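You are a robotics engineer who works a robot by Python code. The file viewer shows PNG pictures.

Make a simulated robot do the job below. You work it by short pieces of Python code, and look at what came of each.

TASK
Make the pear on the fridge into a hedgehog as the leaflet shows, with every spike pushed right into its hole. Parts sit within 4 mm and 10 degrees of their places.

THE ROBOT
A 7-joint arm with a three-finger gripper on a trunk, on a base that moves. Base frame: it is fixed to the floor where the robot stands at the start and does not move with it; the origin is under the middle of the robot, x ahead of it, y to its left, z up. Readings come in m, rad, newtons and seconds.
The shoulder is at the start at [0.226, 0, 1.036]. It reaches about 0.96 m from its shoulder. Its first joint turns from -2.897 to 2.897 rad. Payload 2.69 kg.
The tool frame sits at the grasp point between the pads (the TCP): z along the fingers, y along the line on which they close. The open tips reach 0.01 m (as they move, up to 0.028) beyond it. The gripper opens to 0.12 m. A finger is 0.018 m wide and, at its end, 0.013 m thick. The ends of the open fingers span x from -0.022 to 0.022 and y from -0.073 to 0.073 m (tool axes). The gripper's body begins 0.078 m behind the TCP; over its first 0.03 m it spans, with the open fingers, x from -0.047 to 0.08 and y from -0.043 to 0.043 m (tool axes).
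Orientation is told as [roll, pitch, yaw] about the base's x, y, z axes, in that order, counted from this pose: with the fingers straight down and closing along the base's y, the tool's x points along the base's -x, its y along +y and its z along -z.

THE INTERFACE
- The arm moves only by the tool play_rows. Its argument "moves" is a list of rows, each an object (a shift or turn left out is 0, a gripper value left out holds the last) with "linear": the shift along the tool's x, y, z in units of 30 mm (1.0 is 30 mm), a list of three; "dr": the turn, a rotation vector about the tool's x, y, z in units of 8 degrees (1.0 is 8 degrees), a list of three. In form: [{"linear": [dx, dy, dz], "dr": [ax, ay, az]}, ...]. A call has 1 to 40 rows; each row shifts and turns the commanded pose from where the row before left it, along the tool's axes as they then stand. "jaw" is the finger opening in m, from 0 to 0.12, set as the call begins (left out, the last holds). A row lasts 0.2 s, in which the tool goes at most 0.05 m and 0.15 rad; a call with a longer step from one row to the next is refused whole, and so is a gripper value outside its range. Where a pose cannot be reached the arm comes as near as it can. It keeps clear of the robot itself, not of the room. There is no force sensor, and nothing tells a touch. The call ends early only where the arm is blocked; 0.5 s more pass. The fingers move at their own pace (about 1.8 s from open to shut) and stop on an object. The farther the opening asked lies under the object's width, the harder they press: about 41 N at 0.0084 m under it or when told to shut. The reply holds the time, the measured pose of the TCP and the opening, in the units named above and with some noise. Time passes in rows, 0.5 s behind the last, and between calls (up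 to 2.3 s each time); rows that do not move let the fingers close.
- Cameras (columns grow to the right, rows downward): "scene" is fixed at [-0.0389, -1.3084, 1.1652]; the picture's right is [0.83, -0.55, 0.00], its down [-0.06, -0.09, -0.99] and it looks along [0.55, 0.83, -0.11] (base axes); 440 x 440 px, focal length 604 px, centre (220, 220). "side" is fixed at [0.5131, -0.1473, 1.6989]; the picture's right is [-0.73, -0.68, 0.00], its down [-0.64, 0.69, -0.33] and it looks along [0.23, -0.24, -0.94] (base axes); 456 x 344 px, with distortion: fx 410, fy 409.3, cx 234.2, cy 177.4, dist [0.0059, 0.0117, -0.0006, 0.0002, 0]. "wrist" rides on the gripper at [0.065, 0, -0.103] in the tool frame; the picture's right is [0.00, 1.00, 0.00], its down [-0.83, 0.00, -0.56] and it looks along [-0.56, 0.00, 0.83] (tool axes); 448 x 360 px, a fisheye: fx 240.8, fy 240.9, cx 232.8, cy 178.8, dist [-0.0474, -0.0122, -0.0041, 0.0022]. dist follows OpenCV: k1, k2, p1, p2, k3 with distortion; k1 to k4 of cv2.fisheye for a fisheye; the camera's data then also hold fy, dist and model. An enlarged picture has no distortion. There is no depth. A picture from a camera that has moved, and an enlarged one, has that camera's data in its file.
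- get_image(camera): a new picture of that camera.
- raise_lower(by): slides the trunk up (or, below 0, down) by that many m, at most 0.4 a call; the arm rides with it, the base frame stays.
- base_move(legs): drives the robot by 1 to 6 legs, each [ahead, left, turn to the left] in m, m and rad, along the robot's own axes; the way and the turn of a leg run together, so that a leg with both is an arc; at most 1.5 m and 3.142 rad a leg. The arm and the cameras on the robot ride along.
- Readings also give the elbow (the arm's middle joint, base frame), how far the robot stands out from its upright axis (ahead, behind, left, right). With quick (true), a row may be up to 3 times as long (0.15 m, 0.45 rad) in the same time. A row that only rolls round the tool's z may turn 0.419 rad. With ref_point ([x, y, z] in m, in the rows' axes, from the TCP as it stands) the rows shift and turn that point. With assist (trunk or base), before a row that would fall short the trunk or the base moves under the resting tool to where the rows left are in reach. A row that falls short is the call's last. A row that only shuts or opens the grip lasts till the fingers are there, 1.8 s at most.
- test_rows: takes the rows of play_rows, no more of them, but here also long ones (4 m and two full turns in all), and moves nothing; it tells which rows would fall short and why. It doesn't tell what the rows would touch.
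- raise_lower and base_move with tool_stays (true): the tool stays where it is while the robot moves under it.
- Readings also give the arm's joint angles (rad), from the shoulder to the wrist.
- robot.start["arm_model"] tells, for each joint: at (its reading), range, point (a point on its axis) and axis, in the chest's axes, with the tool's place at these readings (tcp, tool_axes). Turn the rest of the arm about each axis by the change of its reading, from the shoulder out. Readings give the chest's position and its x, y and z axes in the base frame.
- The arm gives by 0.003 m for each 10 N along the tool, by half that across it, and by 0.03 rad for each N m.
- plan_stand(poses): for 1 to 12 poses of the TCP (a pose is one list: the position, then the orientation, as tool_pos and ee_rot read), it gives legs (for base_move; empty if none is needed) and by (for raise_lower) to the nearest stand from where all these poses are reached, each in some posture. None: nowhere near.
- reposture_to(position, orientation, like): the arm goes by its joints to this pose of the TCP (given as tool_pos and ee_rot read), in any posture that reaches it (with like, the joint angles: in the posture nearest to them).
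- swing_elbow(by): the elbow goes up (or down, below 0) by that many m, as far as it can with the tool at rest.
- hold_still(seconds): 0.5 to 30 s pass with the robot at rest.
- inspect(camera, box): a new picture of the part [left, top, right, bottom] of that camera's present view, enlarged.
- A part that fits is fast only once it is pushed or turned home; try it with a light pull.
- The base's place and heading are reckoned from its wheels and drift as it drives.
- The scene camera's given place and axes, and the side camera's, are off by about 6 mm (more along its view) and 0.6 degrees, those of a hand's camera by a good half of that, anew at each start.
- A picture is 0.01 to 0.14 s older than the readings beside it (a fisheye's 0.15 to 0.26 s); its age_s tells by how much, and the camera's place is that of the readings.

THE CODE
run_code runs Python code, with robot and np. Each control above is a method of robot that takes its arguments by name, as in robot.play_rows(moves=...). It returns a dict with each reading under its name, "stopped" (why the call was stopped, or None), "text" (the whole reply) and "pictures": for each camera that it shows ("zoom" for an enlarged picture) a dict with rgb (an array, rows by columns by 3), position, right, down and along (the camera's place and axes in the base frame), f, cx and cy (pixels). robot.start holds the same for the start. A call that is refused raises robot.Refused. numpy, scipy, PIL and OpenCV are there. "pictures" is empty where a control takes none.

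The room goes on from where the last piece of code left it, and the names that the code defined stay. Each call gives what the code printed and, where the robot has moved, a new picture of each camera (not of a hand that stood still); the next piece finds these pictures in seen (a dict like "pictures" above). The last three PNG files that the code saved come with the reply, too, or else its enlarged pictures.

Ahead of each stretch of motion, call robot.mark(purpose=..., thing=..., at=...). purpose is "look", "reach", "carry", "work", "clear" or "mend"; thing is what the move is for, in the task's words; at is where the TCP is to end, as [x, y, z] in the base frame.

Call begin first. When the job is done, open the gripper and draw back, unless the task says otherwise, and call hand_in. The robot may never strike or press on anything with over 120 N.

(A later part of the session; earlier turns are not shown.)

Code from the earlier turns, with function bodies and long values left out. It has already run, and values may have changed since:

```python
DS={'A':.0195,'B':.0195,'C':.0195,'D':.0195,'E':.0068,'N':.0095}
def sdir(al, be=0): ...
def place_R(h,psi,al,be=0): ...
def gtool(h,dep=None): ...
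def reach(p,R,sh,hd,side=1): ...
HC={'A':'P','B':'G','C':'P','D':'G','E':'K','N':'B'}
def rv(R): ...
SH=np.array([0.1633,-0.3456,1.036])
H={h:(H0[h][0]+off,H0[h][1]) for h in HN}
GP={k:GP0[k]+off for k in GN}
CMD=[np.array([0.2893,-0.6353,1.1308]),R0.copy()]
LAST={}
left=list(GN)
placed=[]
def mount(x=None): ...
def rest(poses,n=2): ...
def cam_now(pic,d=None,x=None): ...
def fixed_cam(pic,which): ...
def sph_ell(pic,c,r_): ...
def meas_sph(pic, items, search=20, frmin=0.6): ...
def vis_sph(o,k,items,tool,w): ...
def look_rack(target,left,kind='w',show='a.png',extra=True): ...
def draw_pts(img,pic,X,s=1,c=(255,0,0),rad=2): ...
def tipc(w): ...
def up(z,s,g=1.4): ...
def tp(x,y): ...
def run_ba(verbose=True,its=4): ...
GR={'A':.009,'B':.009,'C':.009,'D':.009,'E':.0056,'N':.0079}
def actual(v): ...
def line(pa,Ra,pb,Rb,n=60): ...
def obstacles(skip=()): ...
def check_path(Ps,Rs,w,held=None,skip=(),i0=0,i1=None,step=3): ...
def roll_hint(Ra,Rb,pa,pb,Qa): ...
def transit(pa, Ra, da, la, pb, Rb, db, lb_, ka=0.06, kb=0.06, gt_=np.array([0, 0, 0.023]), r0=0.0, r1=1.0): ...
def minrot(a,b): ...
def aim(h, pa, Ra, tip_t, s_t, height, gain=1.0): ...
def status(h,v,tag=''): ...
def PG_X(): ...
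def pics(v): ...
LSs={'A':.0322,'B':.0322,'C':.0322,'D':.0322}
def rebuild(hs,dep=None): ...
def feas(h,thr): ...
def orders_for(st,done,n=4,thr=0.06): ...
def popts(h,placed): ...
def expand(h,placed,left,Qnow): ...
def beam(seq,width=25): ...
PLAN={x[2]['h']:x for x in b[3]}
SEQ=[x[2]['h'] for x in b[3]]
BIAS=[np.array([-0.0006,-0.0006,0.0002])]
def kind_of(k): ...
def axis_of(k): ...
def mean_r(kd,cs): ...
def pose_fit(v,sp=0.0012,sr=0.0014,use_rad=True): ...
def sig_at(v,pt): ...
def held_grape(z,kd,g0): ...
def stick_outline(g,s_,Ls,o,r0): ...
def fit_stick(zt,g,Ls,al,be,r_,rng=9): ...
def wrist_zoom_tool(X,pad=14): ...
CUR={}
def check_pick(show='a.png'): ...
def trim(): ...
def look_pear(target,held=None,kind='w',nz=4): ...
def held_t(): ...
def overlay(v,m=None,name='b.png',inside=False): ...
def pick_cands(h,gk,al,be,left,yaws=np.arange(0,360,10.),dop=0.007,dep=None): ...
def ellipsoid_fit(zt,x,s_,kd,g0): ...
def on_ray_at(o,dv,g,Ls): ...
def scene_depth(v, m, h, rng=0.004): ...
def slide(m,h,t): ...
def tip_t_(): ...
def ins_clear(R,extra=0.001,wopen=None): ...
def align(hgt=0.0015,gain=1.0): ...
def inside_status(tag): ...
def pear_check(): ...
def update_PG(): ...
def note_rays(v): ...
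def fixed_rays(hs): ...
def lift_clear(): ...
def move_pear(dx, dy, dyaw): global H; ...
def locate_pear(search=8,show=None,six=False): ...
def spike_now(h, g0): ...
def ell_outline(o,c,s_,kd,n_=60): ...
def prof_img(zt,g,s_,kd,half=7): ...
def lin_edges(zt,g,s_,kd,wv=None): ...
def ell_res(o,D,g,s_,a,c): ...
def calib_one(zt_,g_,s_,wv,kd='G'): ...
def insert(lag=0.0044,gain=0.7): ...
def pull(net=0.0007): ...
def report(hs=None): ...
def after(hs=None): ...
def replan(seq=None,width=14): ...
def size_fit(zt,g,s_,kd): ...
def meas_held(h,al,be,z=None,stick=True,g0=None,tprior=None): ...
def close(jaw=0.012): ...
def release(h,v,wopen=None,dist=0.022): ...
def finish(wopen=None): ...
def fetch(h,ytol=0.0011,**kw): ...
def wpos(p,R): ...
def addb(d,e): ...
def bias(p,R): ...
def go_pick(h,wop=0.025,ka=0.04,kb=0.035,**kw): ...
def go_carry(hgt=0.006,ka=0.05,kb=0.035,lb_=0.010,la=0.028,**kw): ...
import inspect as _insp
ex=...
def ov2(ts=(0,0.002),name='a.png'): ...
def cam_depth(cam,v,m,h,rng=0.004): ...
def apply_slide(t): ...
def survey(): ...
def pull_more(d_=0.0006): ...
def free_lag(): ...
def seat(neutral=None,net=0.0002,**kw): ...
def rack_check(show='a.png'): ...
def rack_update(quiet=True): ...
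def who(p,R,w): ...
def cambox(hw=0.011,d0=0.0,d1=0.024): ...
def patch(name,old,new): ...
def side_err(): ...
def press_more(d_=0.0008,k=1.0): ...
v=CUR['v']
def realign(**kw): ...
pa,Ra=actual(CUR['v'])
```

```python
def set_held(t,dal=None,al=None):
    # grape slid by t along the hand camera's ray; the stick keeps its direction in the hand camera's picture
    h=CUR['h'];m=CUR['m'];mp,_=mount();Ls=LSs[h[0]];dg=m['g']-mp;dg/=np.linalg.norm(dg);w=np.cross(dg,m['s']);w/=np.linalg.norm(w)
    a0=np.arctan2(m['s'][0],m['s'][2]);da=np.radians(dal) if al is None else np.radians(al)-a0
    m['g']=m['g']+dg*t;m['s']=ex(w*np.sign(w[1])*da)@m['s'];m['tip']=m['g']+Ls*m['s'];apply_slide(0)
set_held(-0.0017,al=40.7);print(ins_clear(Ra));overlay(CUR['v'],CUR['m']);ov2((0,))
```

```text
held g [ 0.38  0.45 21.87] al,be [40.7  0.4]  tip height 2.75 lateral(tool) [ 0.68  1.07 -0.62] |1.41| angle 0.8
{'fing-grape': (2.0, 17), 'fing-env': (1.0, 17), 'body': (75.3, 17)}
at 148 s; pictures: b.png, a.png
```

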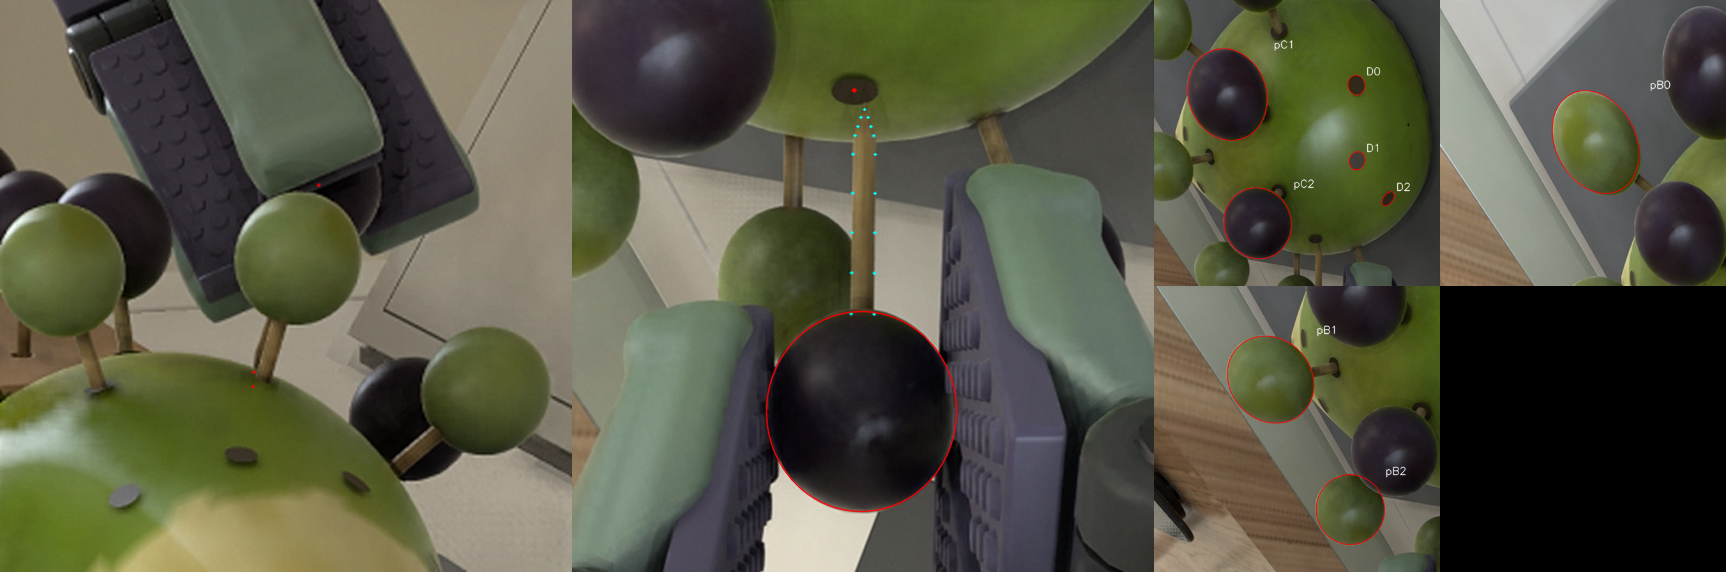

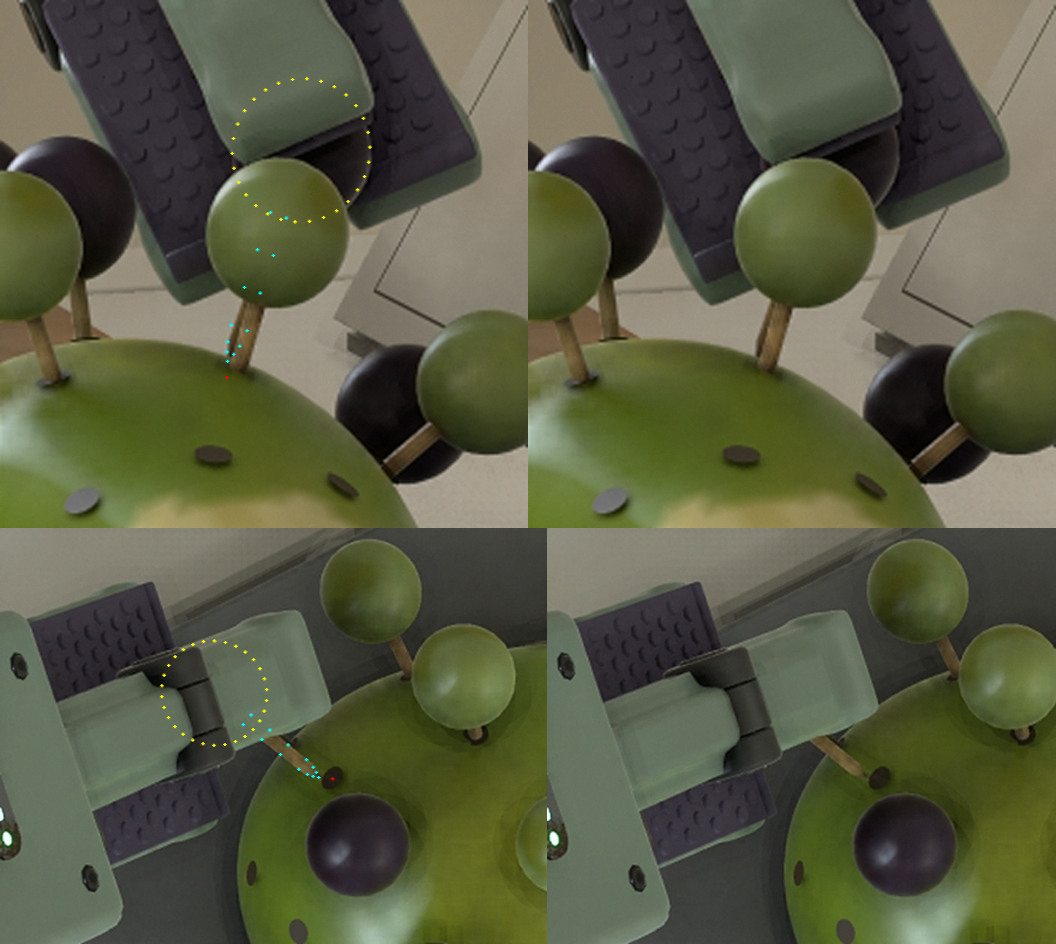

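```python
def tip_err():
    pa,Ra=actual(CUR['v']);t=tip_t_();return pa+Ra@t-CMD[0]-CMD[1]@t
def eff():
    # the arm's error varies from move to move: steer by its mean, not by the last sample
    pa,Ra=actual(CUR['v']);n=H[CUR['h']][1];E=np.array(CUR['errs']);mean=(E.sum(0)+0.7*BIAS[0])/(len(E)+0.7);d_=mean-E[-1];CUR['emean']=mean
    return pa+d_-n*(d_@n),Ra
CUR['errs']=[np.array([-0.00088,-0.00245,0.00032]),tip_err()];print(CUR['errs'])
patch('insert',"pa,Ra=actual(CUR['v']);n=H[h][1]","pa,Ra=eff();n=H[h][1]")
patch('insert',"CUR['neutral']=(CUR['lag0']+BIAS[0]@n)/2","CUR['neutral']=CUR['emean']@n")
patch('align',"pa,Ra=actual(CUR['v']);n=H[h][1]","pa,Ra=eff();n=H[h][1]")
patch('survey',"    overlay(v,m);return","    CUR['errs'].append(tip_err());p2,_=eff();e2=p2+Ra@m['tip']-H[h][0];CUR['lat2']=np.linalg.norm(e2-n*(e2@n));print(' to correct %.2f'%(CUR['lat2']*1000))\n    overlay(v,m);return")
patch('go_carry',"    BIAS[0]=b1;","    CUR['errs']=[];BIAS[0]=b1;")
patch('seat',"CUR['ghr']>DS[h[0]]+0.0007","(CUR['ghr']+2*CUR['gh'])/3>DS[h[0]]-0.0001")
p2,_=eff();n=H['C3'][1];e2=p2+Ra@tip_t_()-H['C3'][0];print('to correct',np.round((e2-n*(e2@n))@Ra*1000,2))
ok=seat(lag=0.005,gain=0.8);print(ok)
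```

```text
[array([-0.0009, -0.0024,  0.0003]), array([-0.0003, -0.0008,  0.0004])]
to correct [ 0.32  0.78 -0.3 ]
 clearance when in {'fing-grape': (1.9, 17), 'fing-env': (1.4, 17), 'body': (76.2, 17)} free lag -0.14
t 149.8 rows 10 stop None err(mm) [1.8 1.1 5.3] rot(mrad) [-3.5 -6.7  3.7] w 16.6 q [-1.01  1.8   1.64  1.58  0.56  1.2  -2.88] chest [ 0.0632 -0.3463  1.0352]
 pressed: grape height 18.07 (ray 17.84) lateral 0.70 | hand 18.08 cmd 13.22 lag 4.87 | slip [-0.1 -0.1  0.1] marks 9 maxres 2.7 sig 0.18
 pear shift [ 0.   -0.03 -0.1 ] +- [0.05 0.04 0.8 ] n 26 side 15 maxres 1.3
NOT HOME
False
at 150 s; pictures: scene, wrist, side, c.png
```

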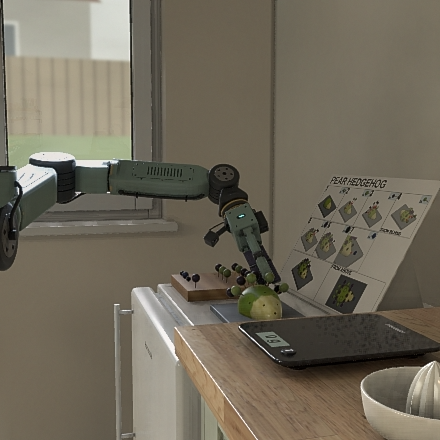

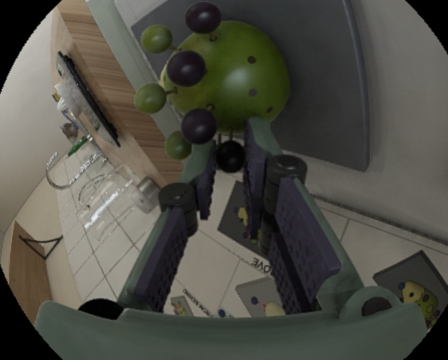

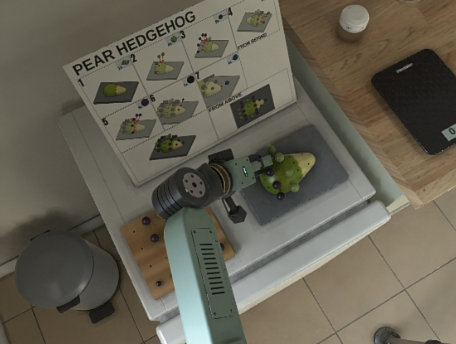

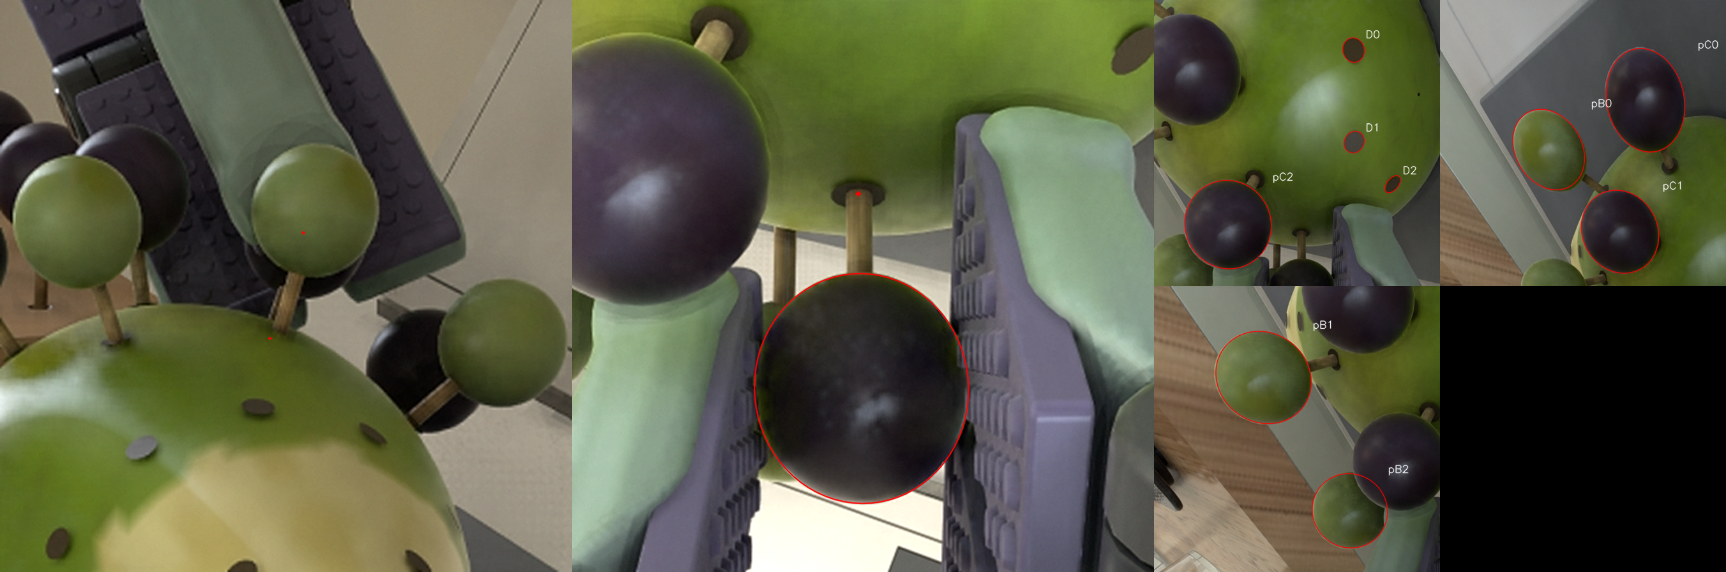

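```python
pa,Ra=actual(CUR['v']);print(check_path(pa[None],Ra[None],0.0166,step=1),CUR['neutral']);print(pull(0.0002))
```

```text
{'fing-grape': (3.4, 0), 'fing-env': (2.4, 0), 'body': (76.1, 0)} -0.0005165870164473491
t 150.7 rows 4 stop None err(mm) [-1.2 -0.5  1.1] rot(mrad) [ 2.2 -1.8 -3.2] w 16.6 q [-1.    1.8   1.64  1.57  0.56  1.21 -2.88] chest [ 0.0633 -0.3466  1.035 ]
 pulled: grape height 18.03 (ray 17.88) lateral 0.54 | hand 18.04 cmd 18.80 lag -0.75 | slip [-0.2 -0.1  0.2] marks 8 maxres 2.2 sig 0.19
 spike moved by 0.05
4.725273537624364e-05
at 151 s; pictures: scene, wrist, side, c.png
```

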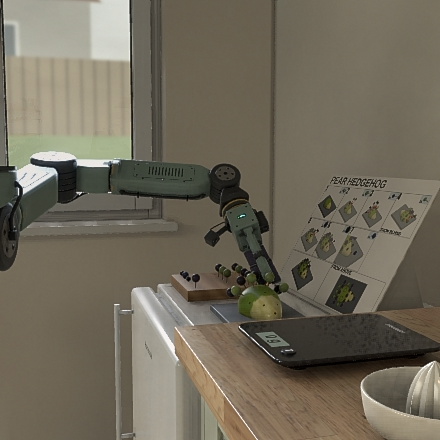

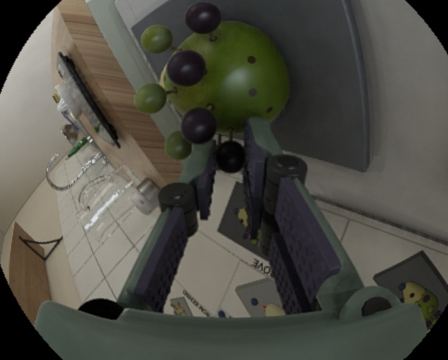

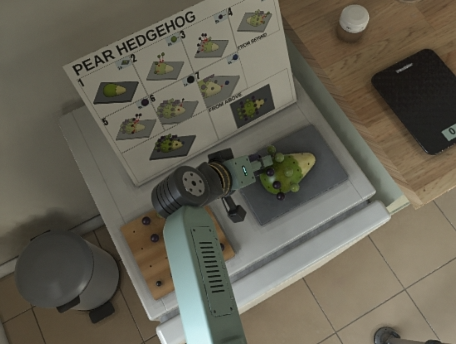

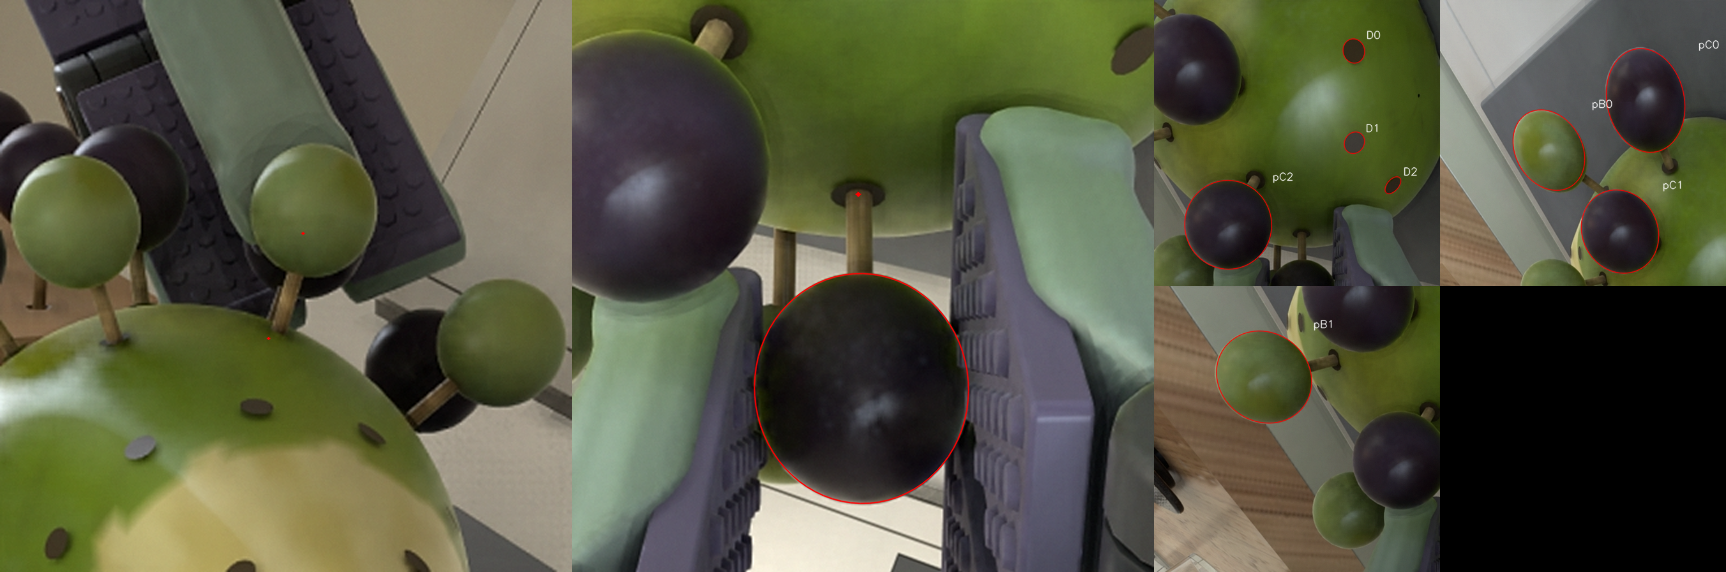

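```python
patch('seat',"DS[h[0]]-0.0001","DS[h[0]]+0.00015")
finish(); rack_update(); e=fetch('D0',ytol=0.0009)
```

```text
release open 20.0 f 0.00 {'fing-grape': (3.1, 0), 'fing-env': (2.9, 0), 'body': (76.7, 0)} own 0.6
t 152.4 rows 5 stop None err(mm) [ 1.5 -1.7 -0.4] rot(mrad) [ 2.2 -1.8 -3.2] w 19.6 q [-1.01  1.81  1.63  1.53  0.54  1.26 -2.86] chest [ 0.0633 -0.3466  1.0351]
 rack: {} unseen ['g02', 'g03', 'g21', 'g22', 'g23', 'g30', 'g31', 'g32']
D0 g21 reach {'fing-grape': (5.0, 257), 'fing-env': (8.5, 257), 'body': (78.5, 257)} bias [-0.7 -2.  -0.3]
t 155.7 rows 16 stop None err(mm) [-1.  -2.6  0.6] rot(mrad) [ 2.5 -2.4 -1.2] w 24.5 q [-0.9   1.74  1.56  1.08  1.    1.77 -1.33] chest [ 0.0633 -0.3465  1.0351]
 grape in tool [ 0.09 -0.62 23.06] +-0.09 n 4 maxres 1.8 act-cmd [ 0.33 -2.51 -0.26]
 pear shift [-0.01 -0.02  0.18] +- [0.05 0.04 0.74] n 28 side 18 maxres 1.3
  C3 height 18.14 sag 0.37 side 0.29 rays 2
t 156.4 rows 3 stop None err(mm) [ 0.8 -1.  -0.3] rot(mrad) [ 4.3 -3.3 -1.3] w 24.5 q [-0.9   1.74  1.56  1.09  1.    1.77 -1.34] chest [ 0.0634 -0.3466  1.0351]
 grape in tool [-0.16  0.81 22.45] +-0.12 n 4 maxres 2.9 act-cmd [-0.03 -2.46 -0.78]
t 157.2 rows 1 stop None err(mm) [ 0.8 -1.  -0.3] rot(mrad) [ 4.3 -3.3 -1.3] w 16.9 q [-0.9   1.74  1.56  1.09  1.    1.77 -1.34] chest [ 0.0634 -0.3465  1.0351]
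 closed: g by plane [-0.2   0.42 22.47] size-plane 2.39
D0 carry {'fing-grape': (-5.1, 240), 'fing-env': (16.2, 257), 'body': (23.1, 257), 'spike-grape': (18.1, 9), 'spike-env(mid)': (25.4, 210)} expect [26.7  0.5] bias [-0.1 -1.8  0.3]
Traceback (most recent call last):
  File "code110", line 2, in <module>
    finish(); rack_update(); e=fetch('D0',ytol=0.0009)
                               ~~~~~^^^^^^^^^^^^^^^^^^
  File "code70", line 26, in fetch
    close();return go_carry()
                   ~~~~~~~~^^
AssertionError: {'fing-grape': (-5.1, 240), 'fing-env': (16.2, 257), 'body': (23.1, 257), 'spike-grape': (18.1, 9), 'spike-env(mid)': (25.4, 210)}
at 157 s; pictures: scene, wrist, side, a.png
```

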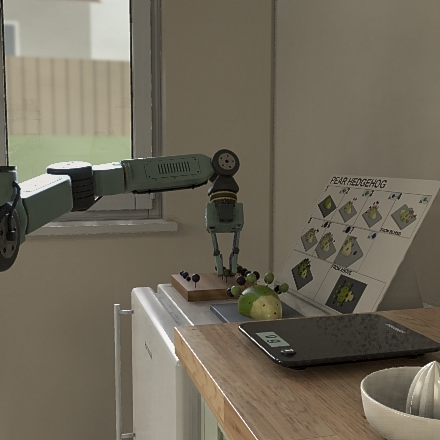

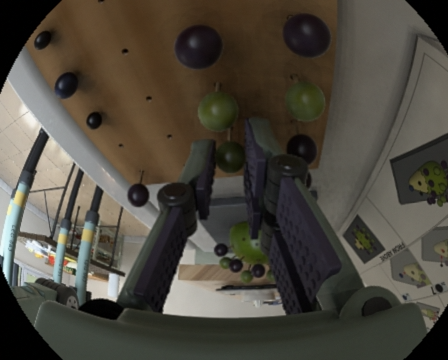

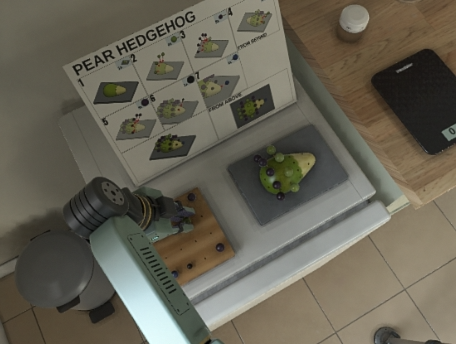

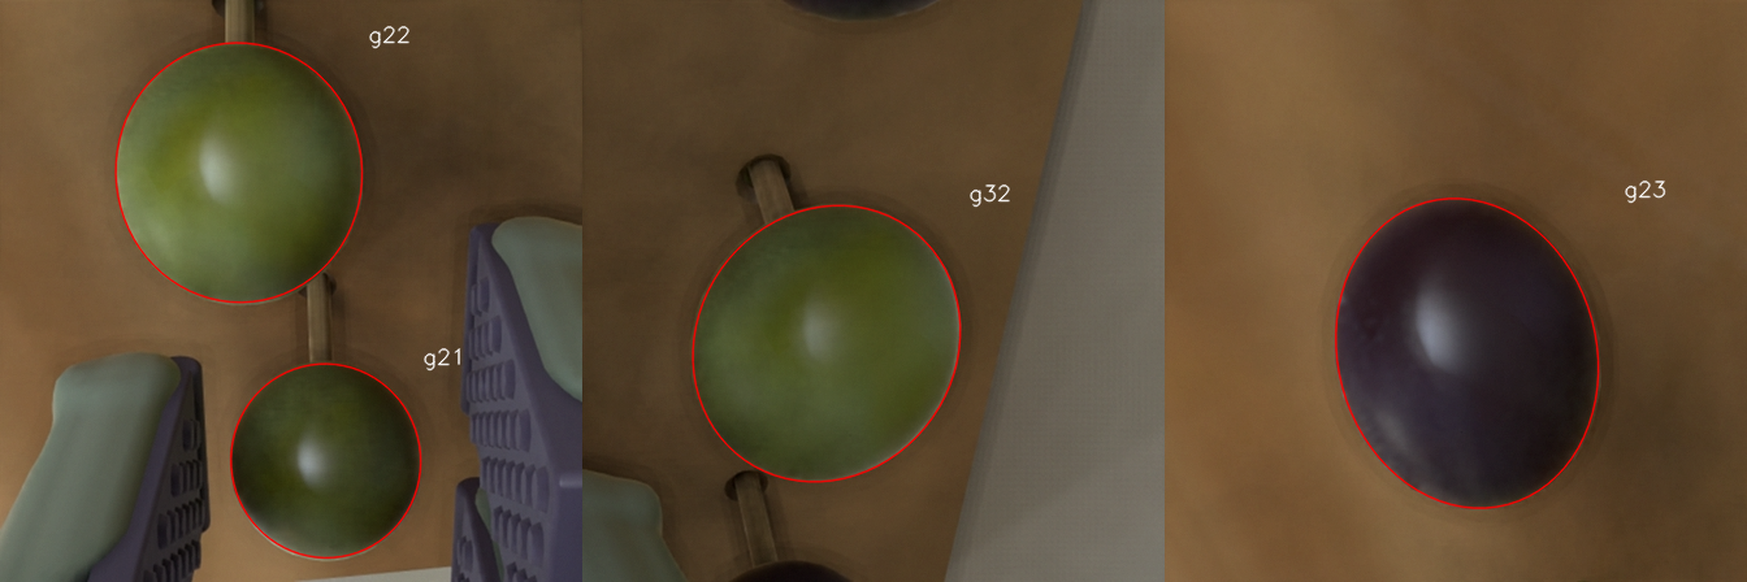

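```python
def psi_scan(h,psis,hgts=(0.014,0.006,-0.005,-0.0152)):
    n=H[h][1];g=CUR['g'];Ls=LSs[h[0]];a0,b0=np.arctan2(CUR['s'][0],CUR['s'][2]),np.arcsin(CUR['s'][1]);w=LAST['d']['gripper_width']
    for psi in psis:
        out={};wh=None
        for da,db in ((0,0),(3,0),(-3,0),(0,3),(0,-3)):
            s_=sdir(a0+np.radians(da),b0+np.radians(db));R=place_R(h,np.radians(psi),a0,b0);R=minrot(R@s_,-n)@R
            Ps=np.array([H[h][0]+n*(Ls+t)-R@g for t in hgts]);ck=check_path(Ps,np.tile(R,(len(Ps),1,1)),w,step=1)
            if da==0 and db==0: nom={k:v_[0] for k,v_ in ck.items()};wh=who(Ps[ck['fing-grape'][1]],R,w)[0][:3];R0=R;p0=Ps[-1]
            for k,v_ in ck.items(): out[k]=min(out.get(k,99),v_[0])
        print(psi,'nom',list(nom.values()),wh,'worst',list(out.values()),'reach',np.round(reach(p0,R0,SH,0.0)[0],2) if 1 else '')
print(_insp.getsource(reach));print(SH)
psi_scan('D0',range(200,320,10))
```

```text
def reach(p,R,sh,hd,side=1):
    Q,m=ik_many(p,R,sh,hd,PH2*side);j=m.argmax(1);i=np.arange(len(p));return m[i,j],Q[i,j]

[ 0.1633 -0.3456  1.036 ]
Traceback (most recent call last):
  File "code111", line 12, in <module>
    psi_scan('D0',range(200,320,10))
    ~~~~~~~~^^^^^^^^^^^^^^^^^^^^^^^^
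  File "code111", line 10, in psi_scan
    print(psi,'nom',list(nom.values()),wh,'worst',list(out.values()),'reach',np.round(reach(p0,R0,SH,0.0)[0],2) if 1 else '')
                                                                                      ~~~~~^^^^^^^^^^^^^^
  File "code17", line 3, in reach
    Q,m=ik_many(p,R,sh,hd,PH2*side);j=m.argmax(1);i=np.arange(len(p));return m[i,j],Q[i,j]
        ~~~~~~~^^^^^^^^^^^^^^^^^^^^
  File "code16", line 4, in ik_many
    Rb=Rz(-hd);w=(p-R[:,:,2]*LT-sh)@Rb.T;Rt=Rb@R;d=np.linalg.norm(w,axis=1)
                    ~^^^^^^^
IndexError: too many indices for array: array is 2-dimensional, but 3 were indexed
at 157 s; pictures: none, as the robot has not moved
```

```python
patch('psi_scan',"reach(p0,R0,SH,0.0)[0],2) if 1 else ''","reach(p0[None],R0[None],SH,0.0)[0],2)")
psi_scan('D0',range(200,320,10))
```

```text
200 nom [-4.5, 5.6, 44.8] (-4.5, 'C1', 1) worst [-4.7, 4.9, 39.7] reach [0.65]
210 nom [-1.8, 6.3, 38.3] (-1.8, 'C1', 1) worst [-2.3, 4.9, 33.5] reach [0.63]
220 nom [1.1, 6.4, 32.2] (1.1, 'C1', 1) worst [0.6, 5.0, 27.9] reach [0.61]
230 nom [2.3, 6.7, 26.9] (2.3, 'C0', 1) worst [1.4, 5.6, 21.9] reach [0.58]
240 nom [3.0, 6.7, 22.4] (3.0, 'C0', 1) worst [0.6, 6.0, 16.9] reach [0.56]
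250 nom [-0.8, 7.2, 19.0] (-0.8, 'g00', 4) worst [-4.2, 6.1, 13.1] reach [0.53]
260 nom [-4.8, 7.5, 16.6] (-4.8, 'g00', 4) worst [-9.9, 6.4, 11.0] reach [0.52]
270 nom [-6.6, 7.1, 3.7] (-6.6, 'g00', 4) worst [-12.7, 6.0, 1.2] reach [0.52]
280 nom [-15.8, 7.1, -5.5] (-15.8, 'g30', 5) worst [-20.3, 6.2, -7.7] reach [0.52]
290 nom [-13.7, 6.9, -18.7] (-13.7, 'g00', 4) worst [-20.2, 6.0, -21.1] reach [0.52]
300 nom [-19.0, 6.9, -32.9] (-19.0, 'g00', 4) worst [-25.6, 6.1, -37.4] reach [0.54]
310 nom [-25.3, 7.4, -52.6] (-25.3, 'g00', 4) worst [-31.9, 6.0, -56.4] reach [0.58]
at 157 s; pictures: none, as the robot has not moved
```

```python
psi_scan('D0',range(232,248,2))
h='D0';n=H[h][1]
for psi in (236,240,244):
    R=place_R(h,np.radians(psi),*[np.arctan2(CUR['s'][0],CUR['s'][2]),np.arcsin(CUR['s'][1])])
    for t in (0.006,-0.0152): print(psi,t,who(H[h][0]+n*(LSs['D']+t)-R@CUR['g'],R,0.0169))
```

```text
232 nom [2.4, 6.7, 25.9] (2.4, 'C0', 1) worst [1.5, 5.6, 20.9] reach [0.58]
234 nom [2.5, 6.8, 25.0] (2.5, 'C0', 1) worst [1.5, 5.4, 19.8] reach [0.57]
236 nom [2.6, 6.8, 24.1] (2.6, 'C0', 1) worst [1.6, 5.8, 18.8] reach [0.56]
238 nom [2.8, 7.0, 23.3] (2.8, 'C0', 1) worst [1.8, 5.9, 17.9] reach [0.55]
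240 nom [3.0, 6.7, 22.4] (3.0, 'C0', 1) worst [0.6, 6.0, 16.9] reach [0.56]
242 nom [3.3, 6.8, 21.7] (3.3, 'C0', 1) worst [-0.7, 5.7, 16.1] reach [0.56]
244 nom [3.3, 7.2, 20.9] (3.3, 'g00', 4) worst [-1.9, 5.8, 15.3] reach [0.55]
246 nom [1.9, 7.3, 20.2] (1.9, 'g00', 4) worst [-2.9, 5.9, 14.5] reach [0.55]
236 0.006 [(9.8, 'g00', 4, [-65.8, -45.2, -74.8]), (13.9, 'C1', 1, [17.5, 34.8, 46.6]), (21.3, 'C0', 1, [-7.2, 25.1, 57.9])]
236 -0.0152 [(2.6, 'C0', 1, [-16.7, 24.9, 39.0]), (3.8, 'C1', 1, [8.0, 34.6, 27.7]), (8.4, 'C2', 1, [36.9, 31.3, 24.3])]
240 0.006 [(7.0, 'g00', 4, [-63.0, -46.1, -76.2]), (15.0, 'C1', 1, [15.3, 35.1, 47.7]), (21.1, 'C2', 1, [44.4, 33.6, 44.3])]
240 -0.0152 [(3.0, 'C0', 1, [-18.2, 23.3, 39.8]), (4.1, 'C1', 1, [5.8, 34.9, 28.8]), (8.2, 'C2', 1, [34.9, 33.4, 25.3])]
244 0.006 [(4.3, 'g00', 4, [-60.1, -46.8, -77.7]), (15.9, 'C1', 1, [13.2, 35.2, 48.8]), (21.1, 'C2', 1, [42.3, 35.6, 45.3])]
244 -0.0152 [(3.6, 'C0', 1, [-19.6, 21.6, 40.5]), (4.3, 'C1', 1, [3.7, 35.0, 29.9]), (8.3, 'C2', 1, [32.8, 35.5, 26.4])]
at 157 s; pictures: none, as the robot has not moved
```

```python
CUR['psi']=np.radians(240);e=go_carry()
```

```text
D0 carry {'fing-grape': (5.9, 240), 'fing-env': (15.7, 257), 'body': (29.5, 257), 'spike-grape': (18.1, 9), 'spike-env(mid)': (25.4, 210)} expect [26.7  0.5] bias [-0.  -1.7  0.1]
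t 161.1 rows 19 stop None err(mm) [-1.2 -2.1  1. ] rot(mrad) [ 1.5 -0.9 -1.5] w 16.9 q [-1.03  1.23  1.18  1.47  0.92  1.74  0.02] chest [ 0.0633 -0.3465  1.0351]
 g moved [-0.2   0.02  0.19] size-prior 1.07  | scene None vis 1 q 0.00 sens 0.00 | side None vis 5 q 0.00 sens 0.00 -> slide 0.00
 held g [-0.4   0.43 22.66] al,be [29.1 -1.2]  tip height 7.07 lateral(tool) [ 0.83 -1.32 -0.4 ] |1.61| angle 2.8
 marks 9 of 9 maxres 3.1 sig 0.24 act-cmd [-0.07 -0.61  0.18]
 to correct 1.52
at 161 s; pictures: scene, wrist, side, b.png
```

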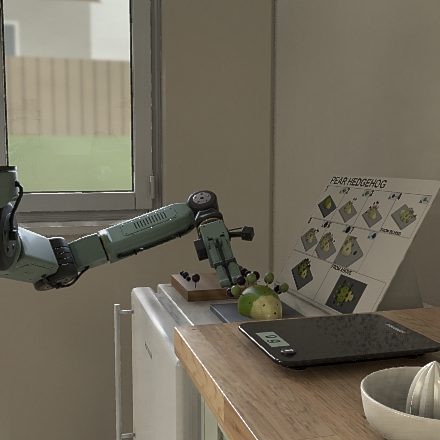

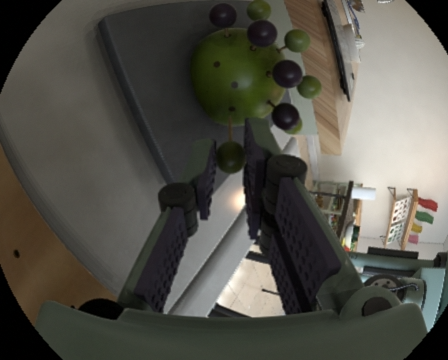

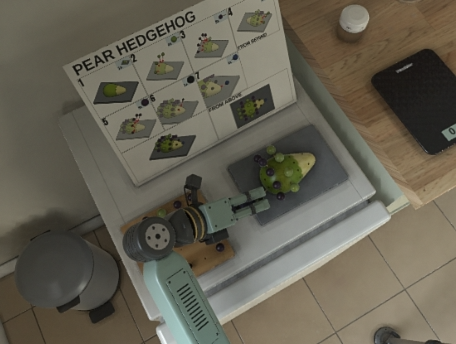

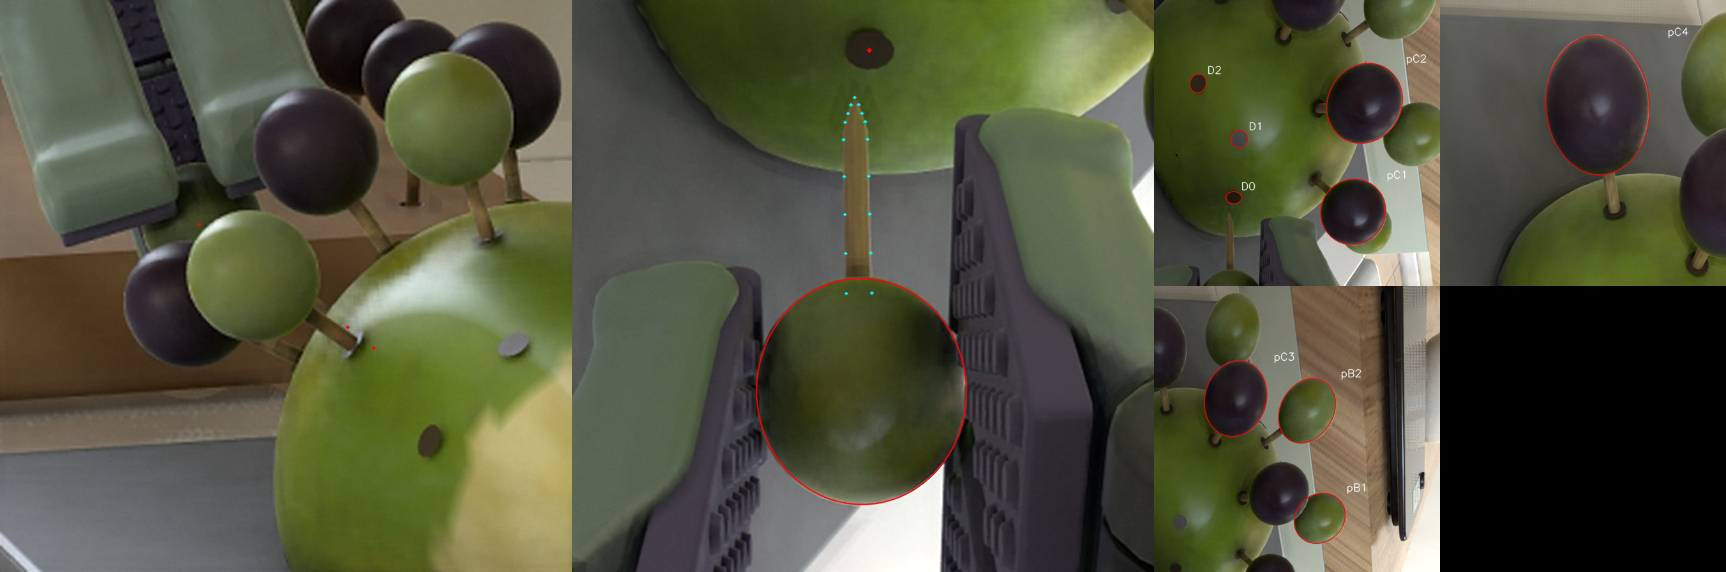

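```python
ov2((0,0.001))
def aligned_room(hgts=(0.007,0.001,-0.005,-0.0152),gain=1.0):
    h=CUR['h'];n=H[h][1];pa,Ra=actual(CUR['v']);R=ex(gain*rv(minrot(Ra@CUR['s'],-n)))@Ra
    for t in hgts:
        p=H[h][0]+n*(LSs[h[0]]+t)-R@CUR['g'];print(t,[w_[:3] for w_ in who(p,R,LAST['d']['gripper_width'])],check_path(p[None],R[None],LAST['d']['gripper_width'],step=1))
aligned_room()
```

```text
0.007 [(11.5, 'g00', 4), (15.6, 'C1', 1), (21.9, 'C2', 1)] {'fing-grape': (11.5, 0), 'fing-env': (16.1, 0), 'body': (29.1, 0)}
0.001 [(11.3, 'C1', 1), (13.9, 'g00', 4), (17.1, 'C2', 1)] {'fing-grape': (11.3, 0), 'fing-env': (14.1, 0), 'body': (27.1, 0)}
-0.005 [(7.6, 'C1', 1), (12.9, 'C2', 1), (13.3, 'C0', 1)] {'fing-grape': (7.6, 0), 'fing-env': (12.1, 0), 'body': (25.1, 0)}
-0.0152 [(4.0, 'C1', 1), (4.5, 'C0', 1), (8.1, 'C2', 1)] {'fing-grape': (4.0, 0), 'fing-env': (6.3, 0), 'body': (21.7, 0)}
at 161 s; pictures: a.png
```

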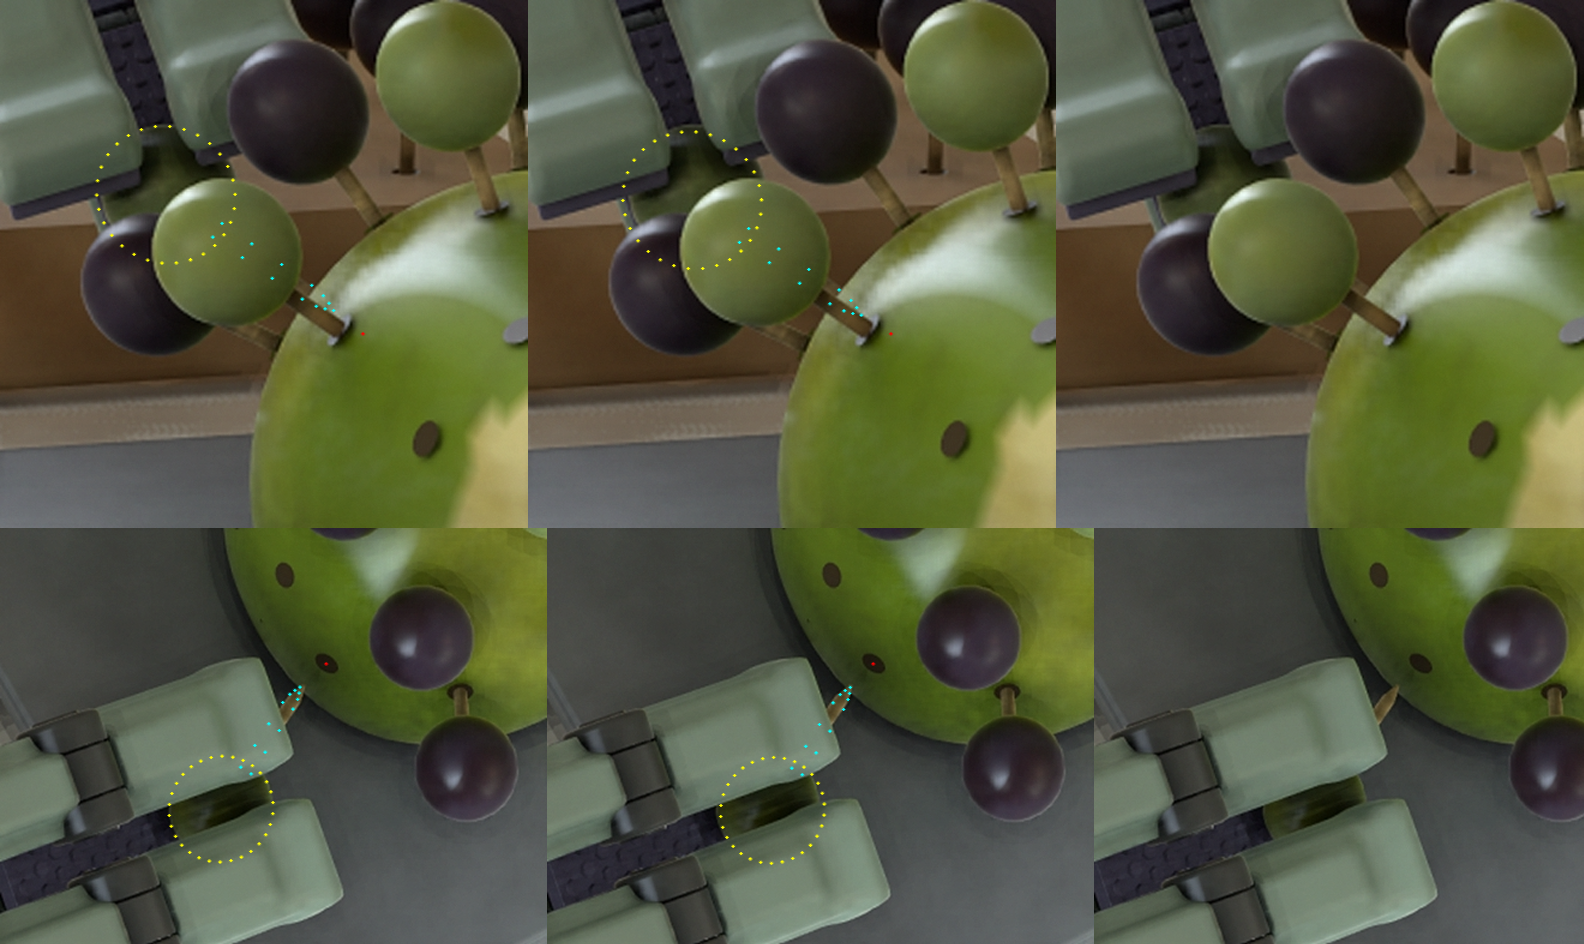

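```python
set_held(0,al=28.2);ok=seat(lag=0.0042,gain=0.9);print(ok)
```

```text
held g [-0.4   0.43 22.66] al,be [28.2 -1.2]  tip height 7.05 lateral(tool) [ 0.37 -1.31 -0.17] |1.37| angle 2.2
 clearance when in {'fing-grape': (4.0, 17), 'fing-env': (7.0, 17), 'body': (21.1, 17)} free lag -0.47
t 163.8 rows 13 stop None err(mm) [-0.8  2.3  0.3] rot(mrad) [ 4.9 -0.6 -1.3] w 16.9 q [-0.98  1.22  1.19  1.46  0.92  1.73  0.04] chest [ 0.0631 -0.3461  1.0351]
 pressed: grape height 17.24 (ray 17.74) lateral 0.75 | hand 17.46 cmd 14.43 lag 3.03 | slip [-0.3 -0.   0.4] marks 8 maxres 2.0 sig 0.22
 pear shift [ 0.02 -0.04 -0.26] +- [0.05 0.05 0.88] n 27 side 17 maxres 1.8
 neutral -0.93
t 164.7 rows 4 stop None err(mm) [-0.3 -1.6 -1.3] rot(mrad) [ 0.1 -1.4 -0.3] w 16.9 q [-0.98  1.22  1.19  1.46  0.92  1.73  0.04] chest [ 0.0632 -0.3466  1.0351]
 pulled: grape height 17.13 (ray 17.75) lateral 0.93 | hand 17.31 cmd 18.58 lag -1.27 | slip [-0.3 -0.   0.4] marks 8 maxres 2.5 sig 0.23
 spike moved by 0.01
True
at 165 s; pictures: scene, wrist, side, c.png
```

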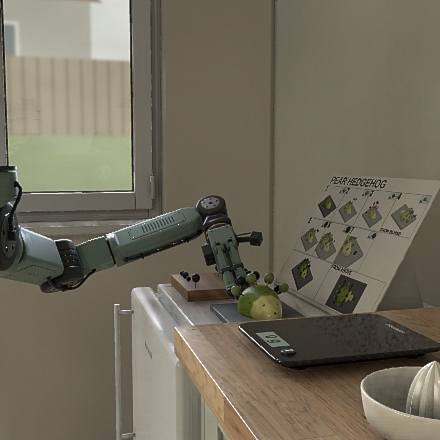

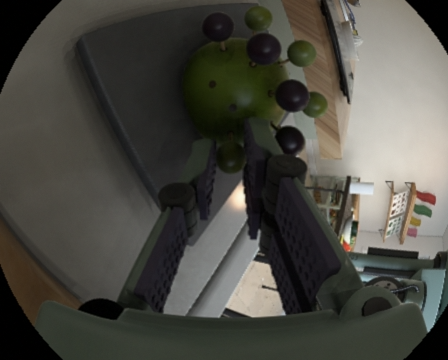

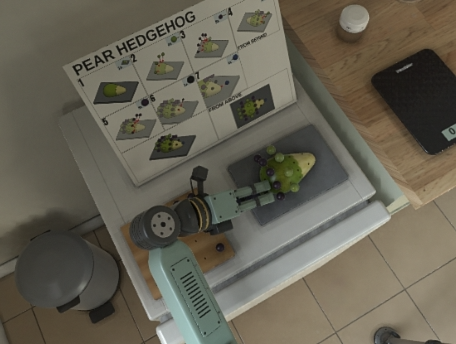

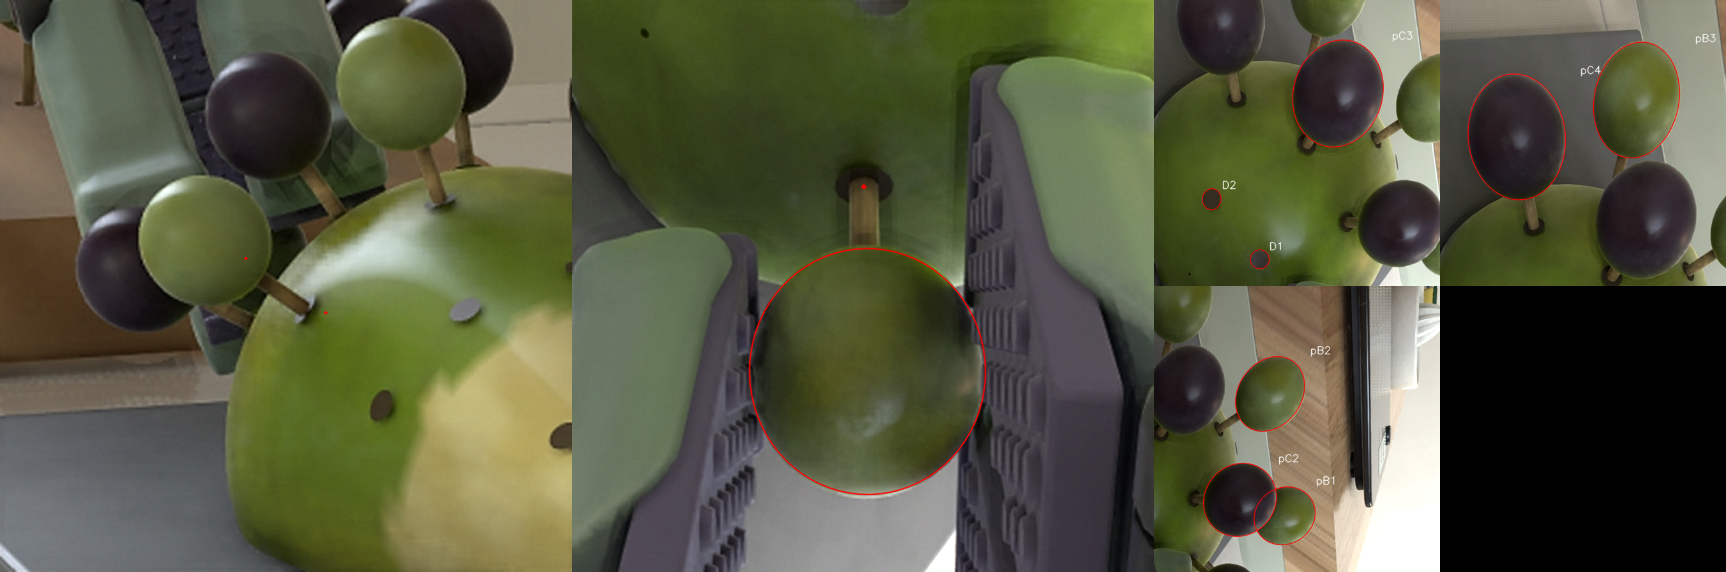

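```python
def plan_audit():
    global left,placed
    L0,P0=list(left),list(placed);cur=CUR['h']
    try:
        if cur not in placed: placed.append(cur)
        for h in SEQ:
            if h in placed: continue
            c,pk,pl=PLAN[h];psi,al,be=np.radians(pl['par']);kd=HC[h[0]];g=gtool(h,0.0045 if kd in 'PG' else 0.003);n=H[h][1];Ls=LSs.get(h[0],DS[h[0]]+0.0144)
            p=GP[pk['g']]-pk['R']@g;cp=check_path(p[None],pk['R'][None],0.025 if kd in 'PG' else 2*GR[h[0]]+0.007,skip=(pk['g'],),step=1);left.remove(pk['g']);out={}
            for da,db in ((0,0),(3,0),(-3,0),(0,3),(0,-3)):
                s_=sdir(al+np.radians(da),be+np.radians(db));R=place_R(h,psi,al,be);R=minrot(R@s_,-n)@R
                Ps=np.array([H[h][0]+n*(Ls+t)-R@g for t in (0.014,0.006,-0.005,-0.0148)]);ck=check_path(Ps,np.tile(R,(4,1,1)),2*GR[h[0]]-0.001,step=1)
                if da==0 and db==0: nom=[v_[0] for v_ in ck.values()];wh=who(Ps[ck['fing-grape'][1]],R,2*GR[h[0]]-0.001)[0][:3]
                for k,v_ in ck.items(): out[k]=min(out.get(k,99),v_[0])
            print(h,pk['g'],pl['par'],'pick',[v_[0] for v_ in cp.values()],'place',nom,wh,'worst',list(out.values()));placed.append(h)
    finally: left[:]=L0;placed[:]=P0
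print(type(left),SEQ);plan_audit()
```

```text
<class 'list'> ['B0', 'B2', 'B3', 'C4', 'C0', 'C1', 'C2', 'C3', 'D0', 'D2', 'D1', 'A4', 'A0', 'A1', 'A3', 'A2', 'E0', 'E1', 'N']
D2 g22 (205.0, 25.0, 10.0) pick [6.9, 4.3, 73.6] place [5.3, 6.0, 39.6] (5.3, 'C3', 1) worst [4.9, 4.9, 27.7]
D1 g32 (265.0, 5.0, -10.0) pick [7.1, 12.5, 83.0] place [3.6, 11.7, 26.0] (3.6, 'C3', 1) worst [2.2, 11.2, 20.1]
A4 g33 (235.0, 45.0, -10.0) pick [5.6, 5.4, 32.7] place [4.5, 4.4, 13.2] (4.5, 'B3', 1) worst [3.7, 3.6, 4.9]
A0 g31 (100.0, 25.0, -10.0) pick [9.3, 9.6, 78.1] place [9.1, 8.0, 35.5] (9.1, 'B0', 0) worst [8.9, 6.7, 32.5]
A1 g00 (190.0, 15.0, 0.0) pick [47.3, 11.8, 99.6] place [4.7, 9.6, 79.0] (4.7, 'A0', 0) worst [4.5, 8.4, 79.0]
A3 g23 (350.0, 0.0, 10.0) pick [51.8, 13.0, 97.4] place [5.4, 12.3, 33.4] (5.4, 'A4', 0) worst [5.3, 11.2, 28.8]
A2 g30 (65.0, 25.0, -5.0) pick [84.7, 9.5, 27.8] place [2.7, 8.8, 53.2] (2.7, 'A1', 1) worst [1.8, 7.7, 47.6]
E0 g04 (80.0, 0.0, 0.0) pick [5.0, 3.0, 108.5] place [5.6, 3.2, 52.2] (5.6, 'A0', 1) worst [5.2, 2.8, 47.5]
E1 g02 (100.0, 0.0, 0.0) pick [7.9, 3.1, 107.3] place [5.6, 3.2, 24.9] (5.6, 'A4', 1) worst [5.2, 2.8, 13.4]
N g03 (175.0, 10.0, 0.0) pick [210.5, 1.7, 102.5] place [6.2, 6.6, 18.4] (6.2, 'E1', 1) worst [5.3, 6.2, 12.8]
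at 165 s; pictures: none, as the robot has not moved
```

```python
finish(); rack_update(); e=fetch('D2',ytol=0.0012)
```

```text
release open 20.3 f 0.00 {'fing-grape': (2.4, 0), 'fing-env': (7.1, 0), 'body': (20.7, 0)} own 0.7
t 166.3 rows 5 stop None err(mm) [-0.4 -1.6 -0. ] rot(mrad) [ 0.1 -1.4 -0.3] w 20.6 q [-0.98  1.25  1.17  1.4   0.9   1.77  0.06] chest [ 0.0634 -0.3465  1.035 ]
 rack: {'g00': [-0.1, -0.4]} unseen ['g02', 'g03', 'g04', 'g22', 'g23', 'g30', 'g31', 'g32', 'g33']
D2 g22 reach {'fing-grape': (6.9, 257), 'fing-env': (4.3, 257), 'body': (32.0, 0)} bias [-0.4 -1.2 -0. ]
t 169.8 rows 17 stop None err(mm) [-0.9 -2.2  1.7] rot(mrad) [ 1.8 -2.  -1.9] w 24.4 q [-0.82  1.92  1.71  1.48  1.58  1.75  0.54] chest [ 0.0633 -0.3465  1.0353]
 grape in tool [-0.7   0.14 24.8 ] +-0.11 n 5 maxres 5.5 act-cmd [-0.37 -2.77  1.2 ]
 pear shift [ 0.01 -0.05 -0.1 ] +- [0.05 0.04 0.79] n 28 side 18 maxres 1.2
  D0 height 17.74 sag -0.08 side 0.02 rays 2
t 170.5 rows 3 stop None err(mm) [ 0.  -1.8  0.6] rot(mrad) [ 1.3 -3.2 -2.3] w 24.4 q [-0.82  1.92  1.72  1.48  1.58  1.74  0.55] chest [ 0.0633 -0.3466  1.0353]
 grape in tool [ 0.38  0.28 22.09] +-0.11 n 5 maxres 5.3 act-cmd [-0.69 -2.11  0.5 ]
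t 171.3 rows 1 stop None err(mm) [-0.2 -1.7  0.5] rot(mrad) [1.5 0.9 2.3] w 16.9 q [-0.82  1.92  1.72  1.48  1.58  1.74  0.55] chest [ 0.0633 -0.3465  1.0353]
 closed: g by plane [ 0.22  0.36 22.15] size-plane 0.91
D2 carry {'fing-grape': (8.9, 9), 'fing-env': (12.4, 9), 'body': (46.6, 228), 'spike-grape': (15.8, 9), 'spike-env(mid)': (26.1, 210)} expect [25.9 11.6] bias [-0.5 -1.5  0.5]
t 174.6 rows 16 stop None err(mm) [-0.4 -0.9 -0.9] rot(mrad) [ 2.8  0.5 -1. ] w 16.9 q [-0.58  1.66  1.57  0.9   0.83  1.96  1.44] chest [ 0.0627 -0.3455  1.0367]
 g moved [-0.14 -0.13  0.18] size-prior 0.89  | scene None vis 0 q 0.00 sens 0.00 | side 0.8 vis 11 q 1.15 sens 0.43 -> slide 0.00
 held g [ 0.09  0.23 22.33] al,be [25.2 12.2]  tip height 6.52 lateral(tool) [-2.04 -0.82  1.19] |2.50| angle 1.1
 marks 14 of 14 maxres 2.3 sig 0.17 act-cmd [ 0.6  -0.93 -1.17]
 to correct 1.68
at 175 s; pictures: scene, wrist, side, a.png, b.png
```

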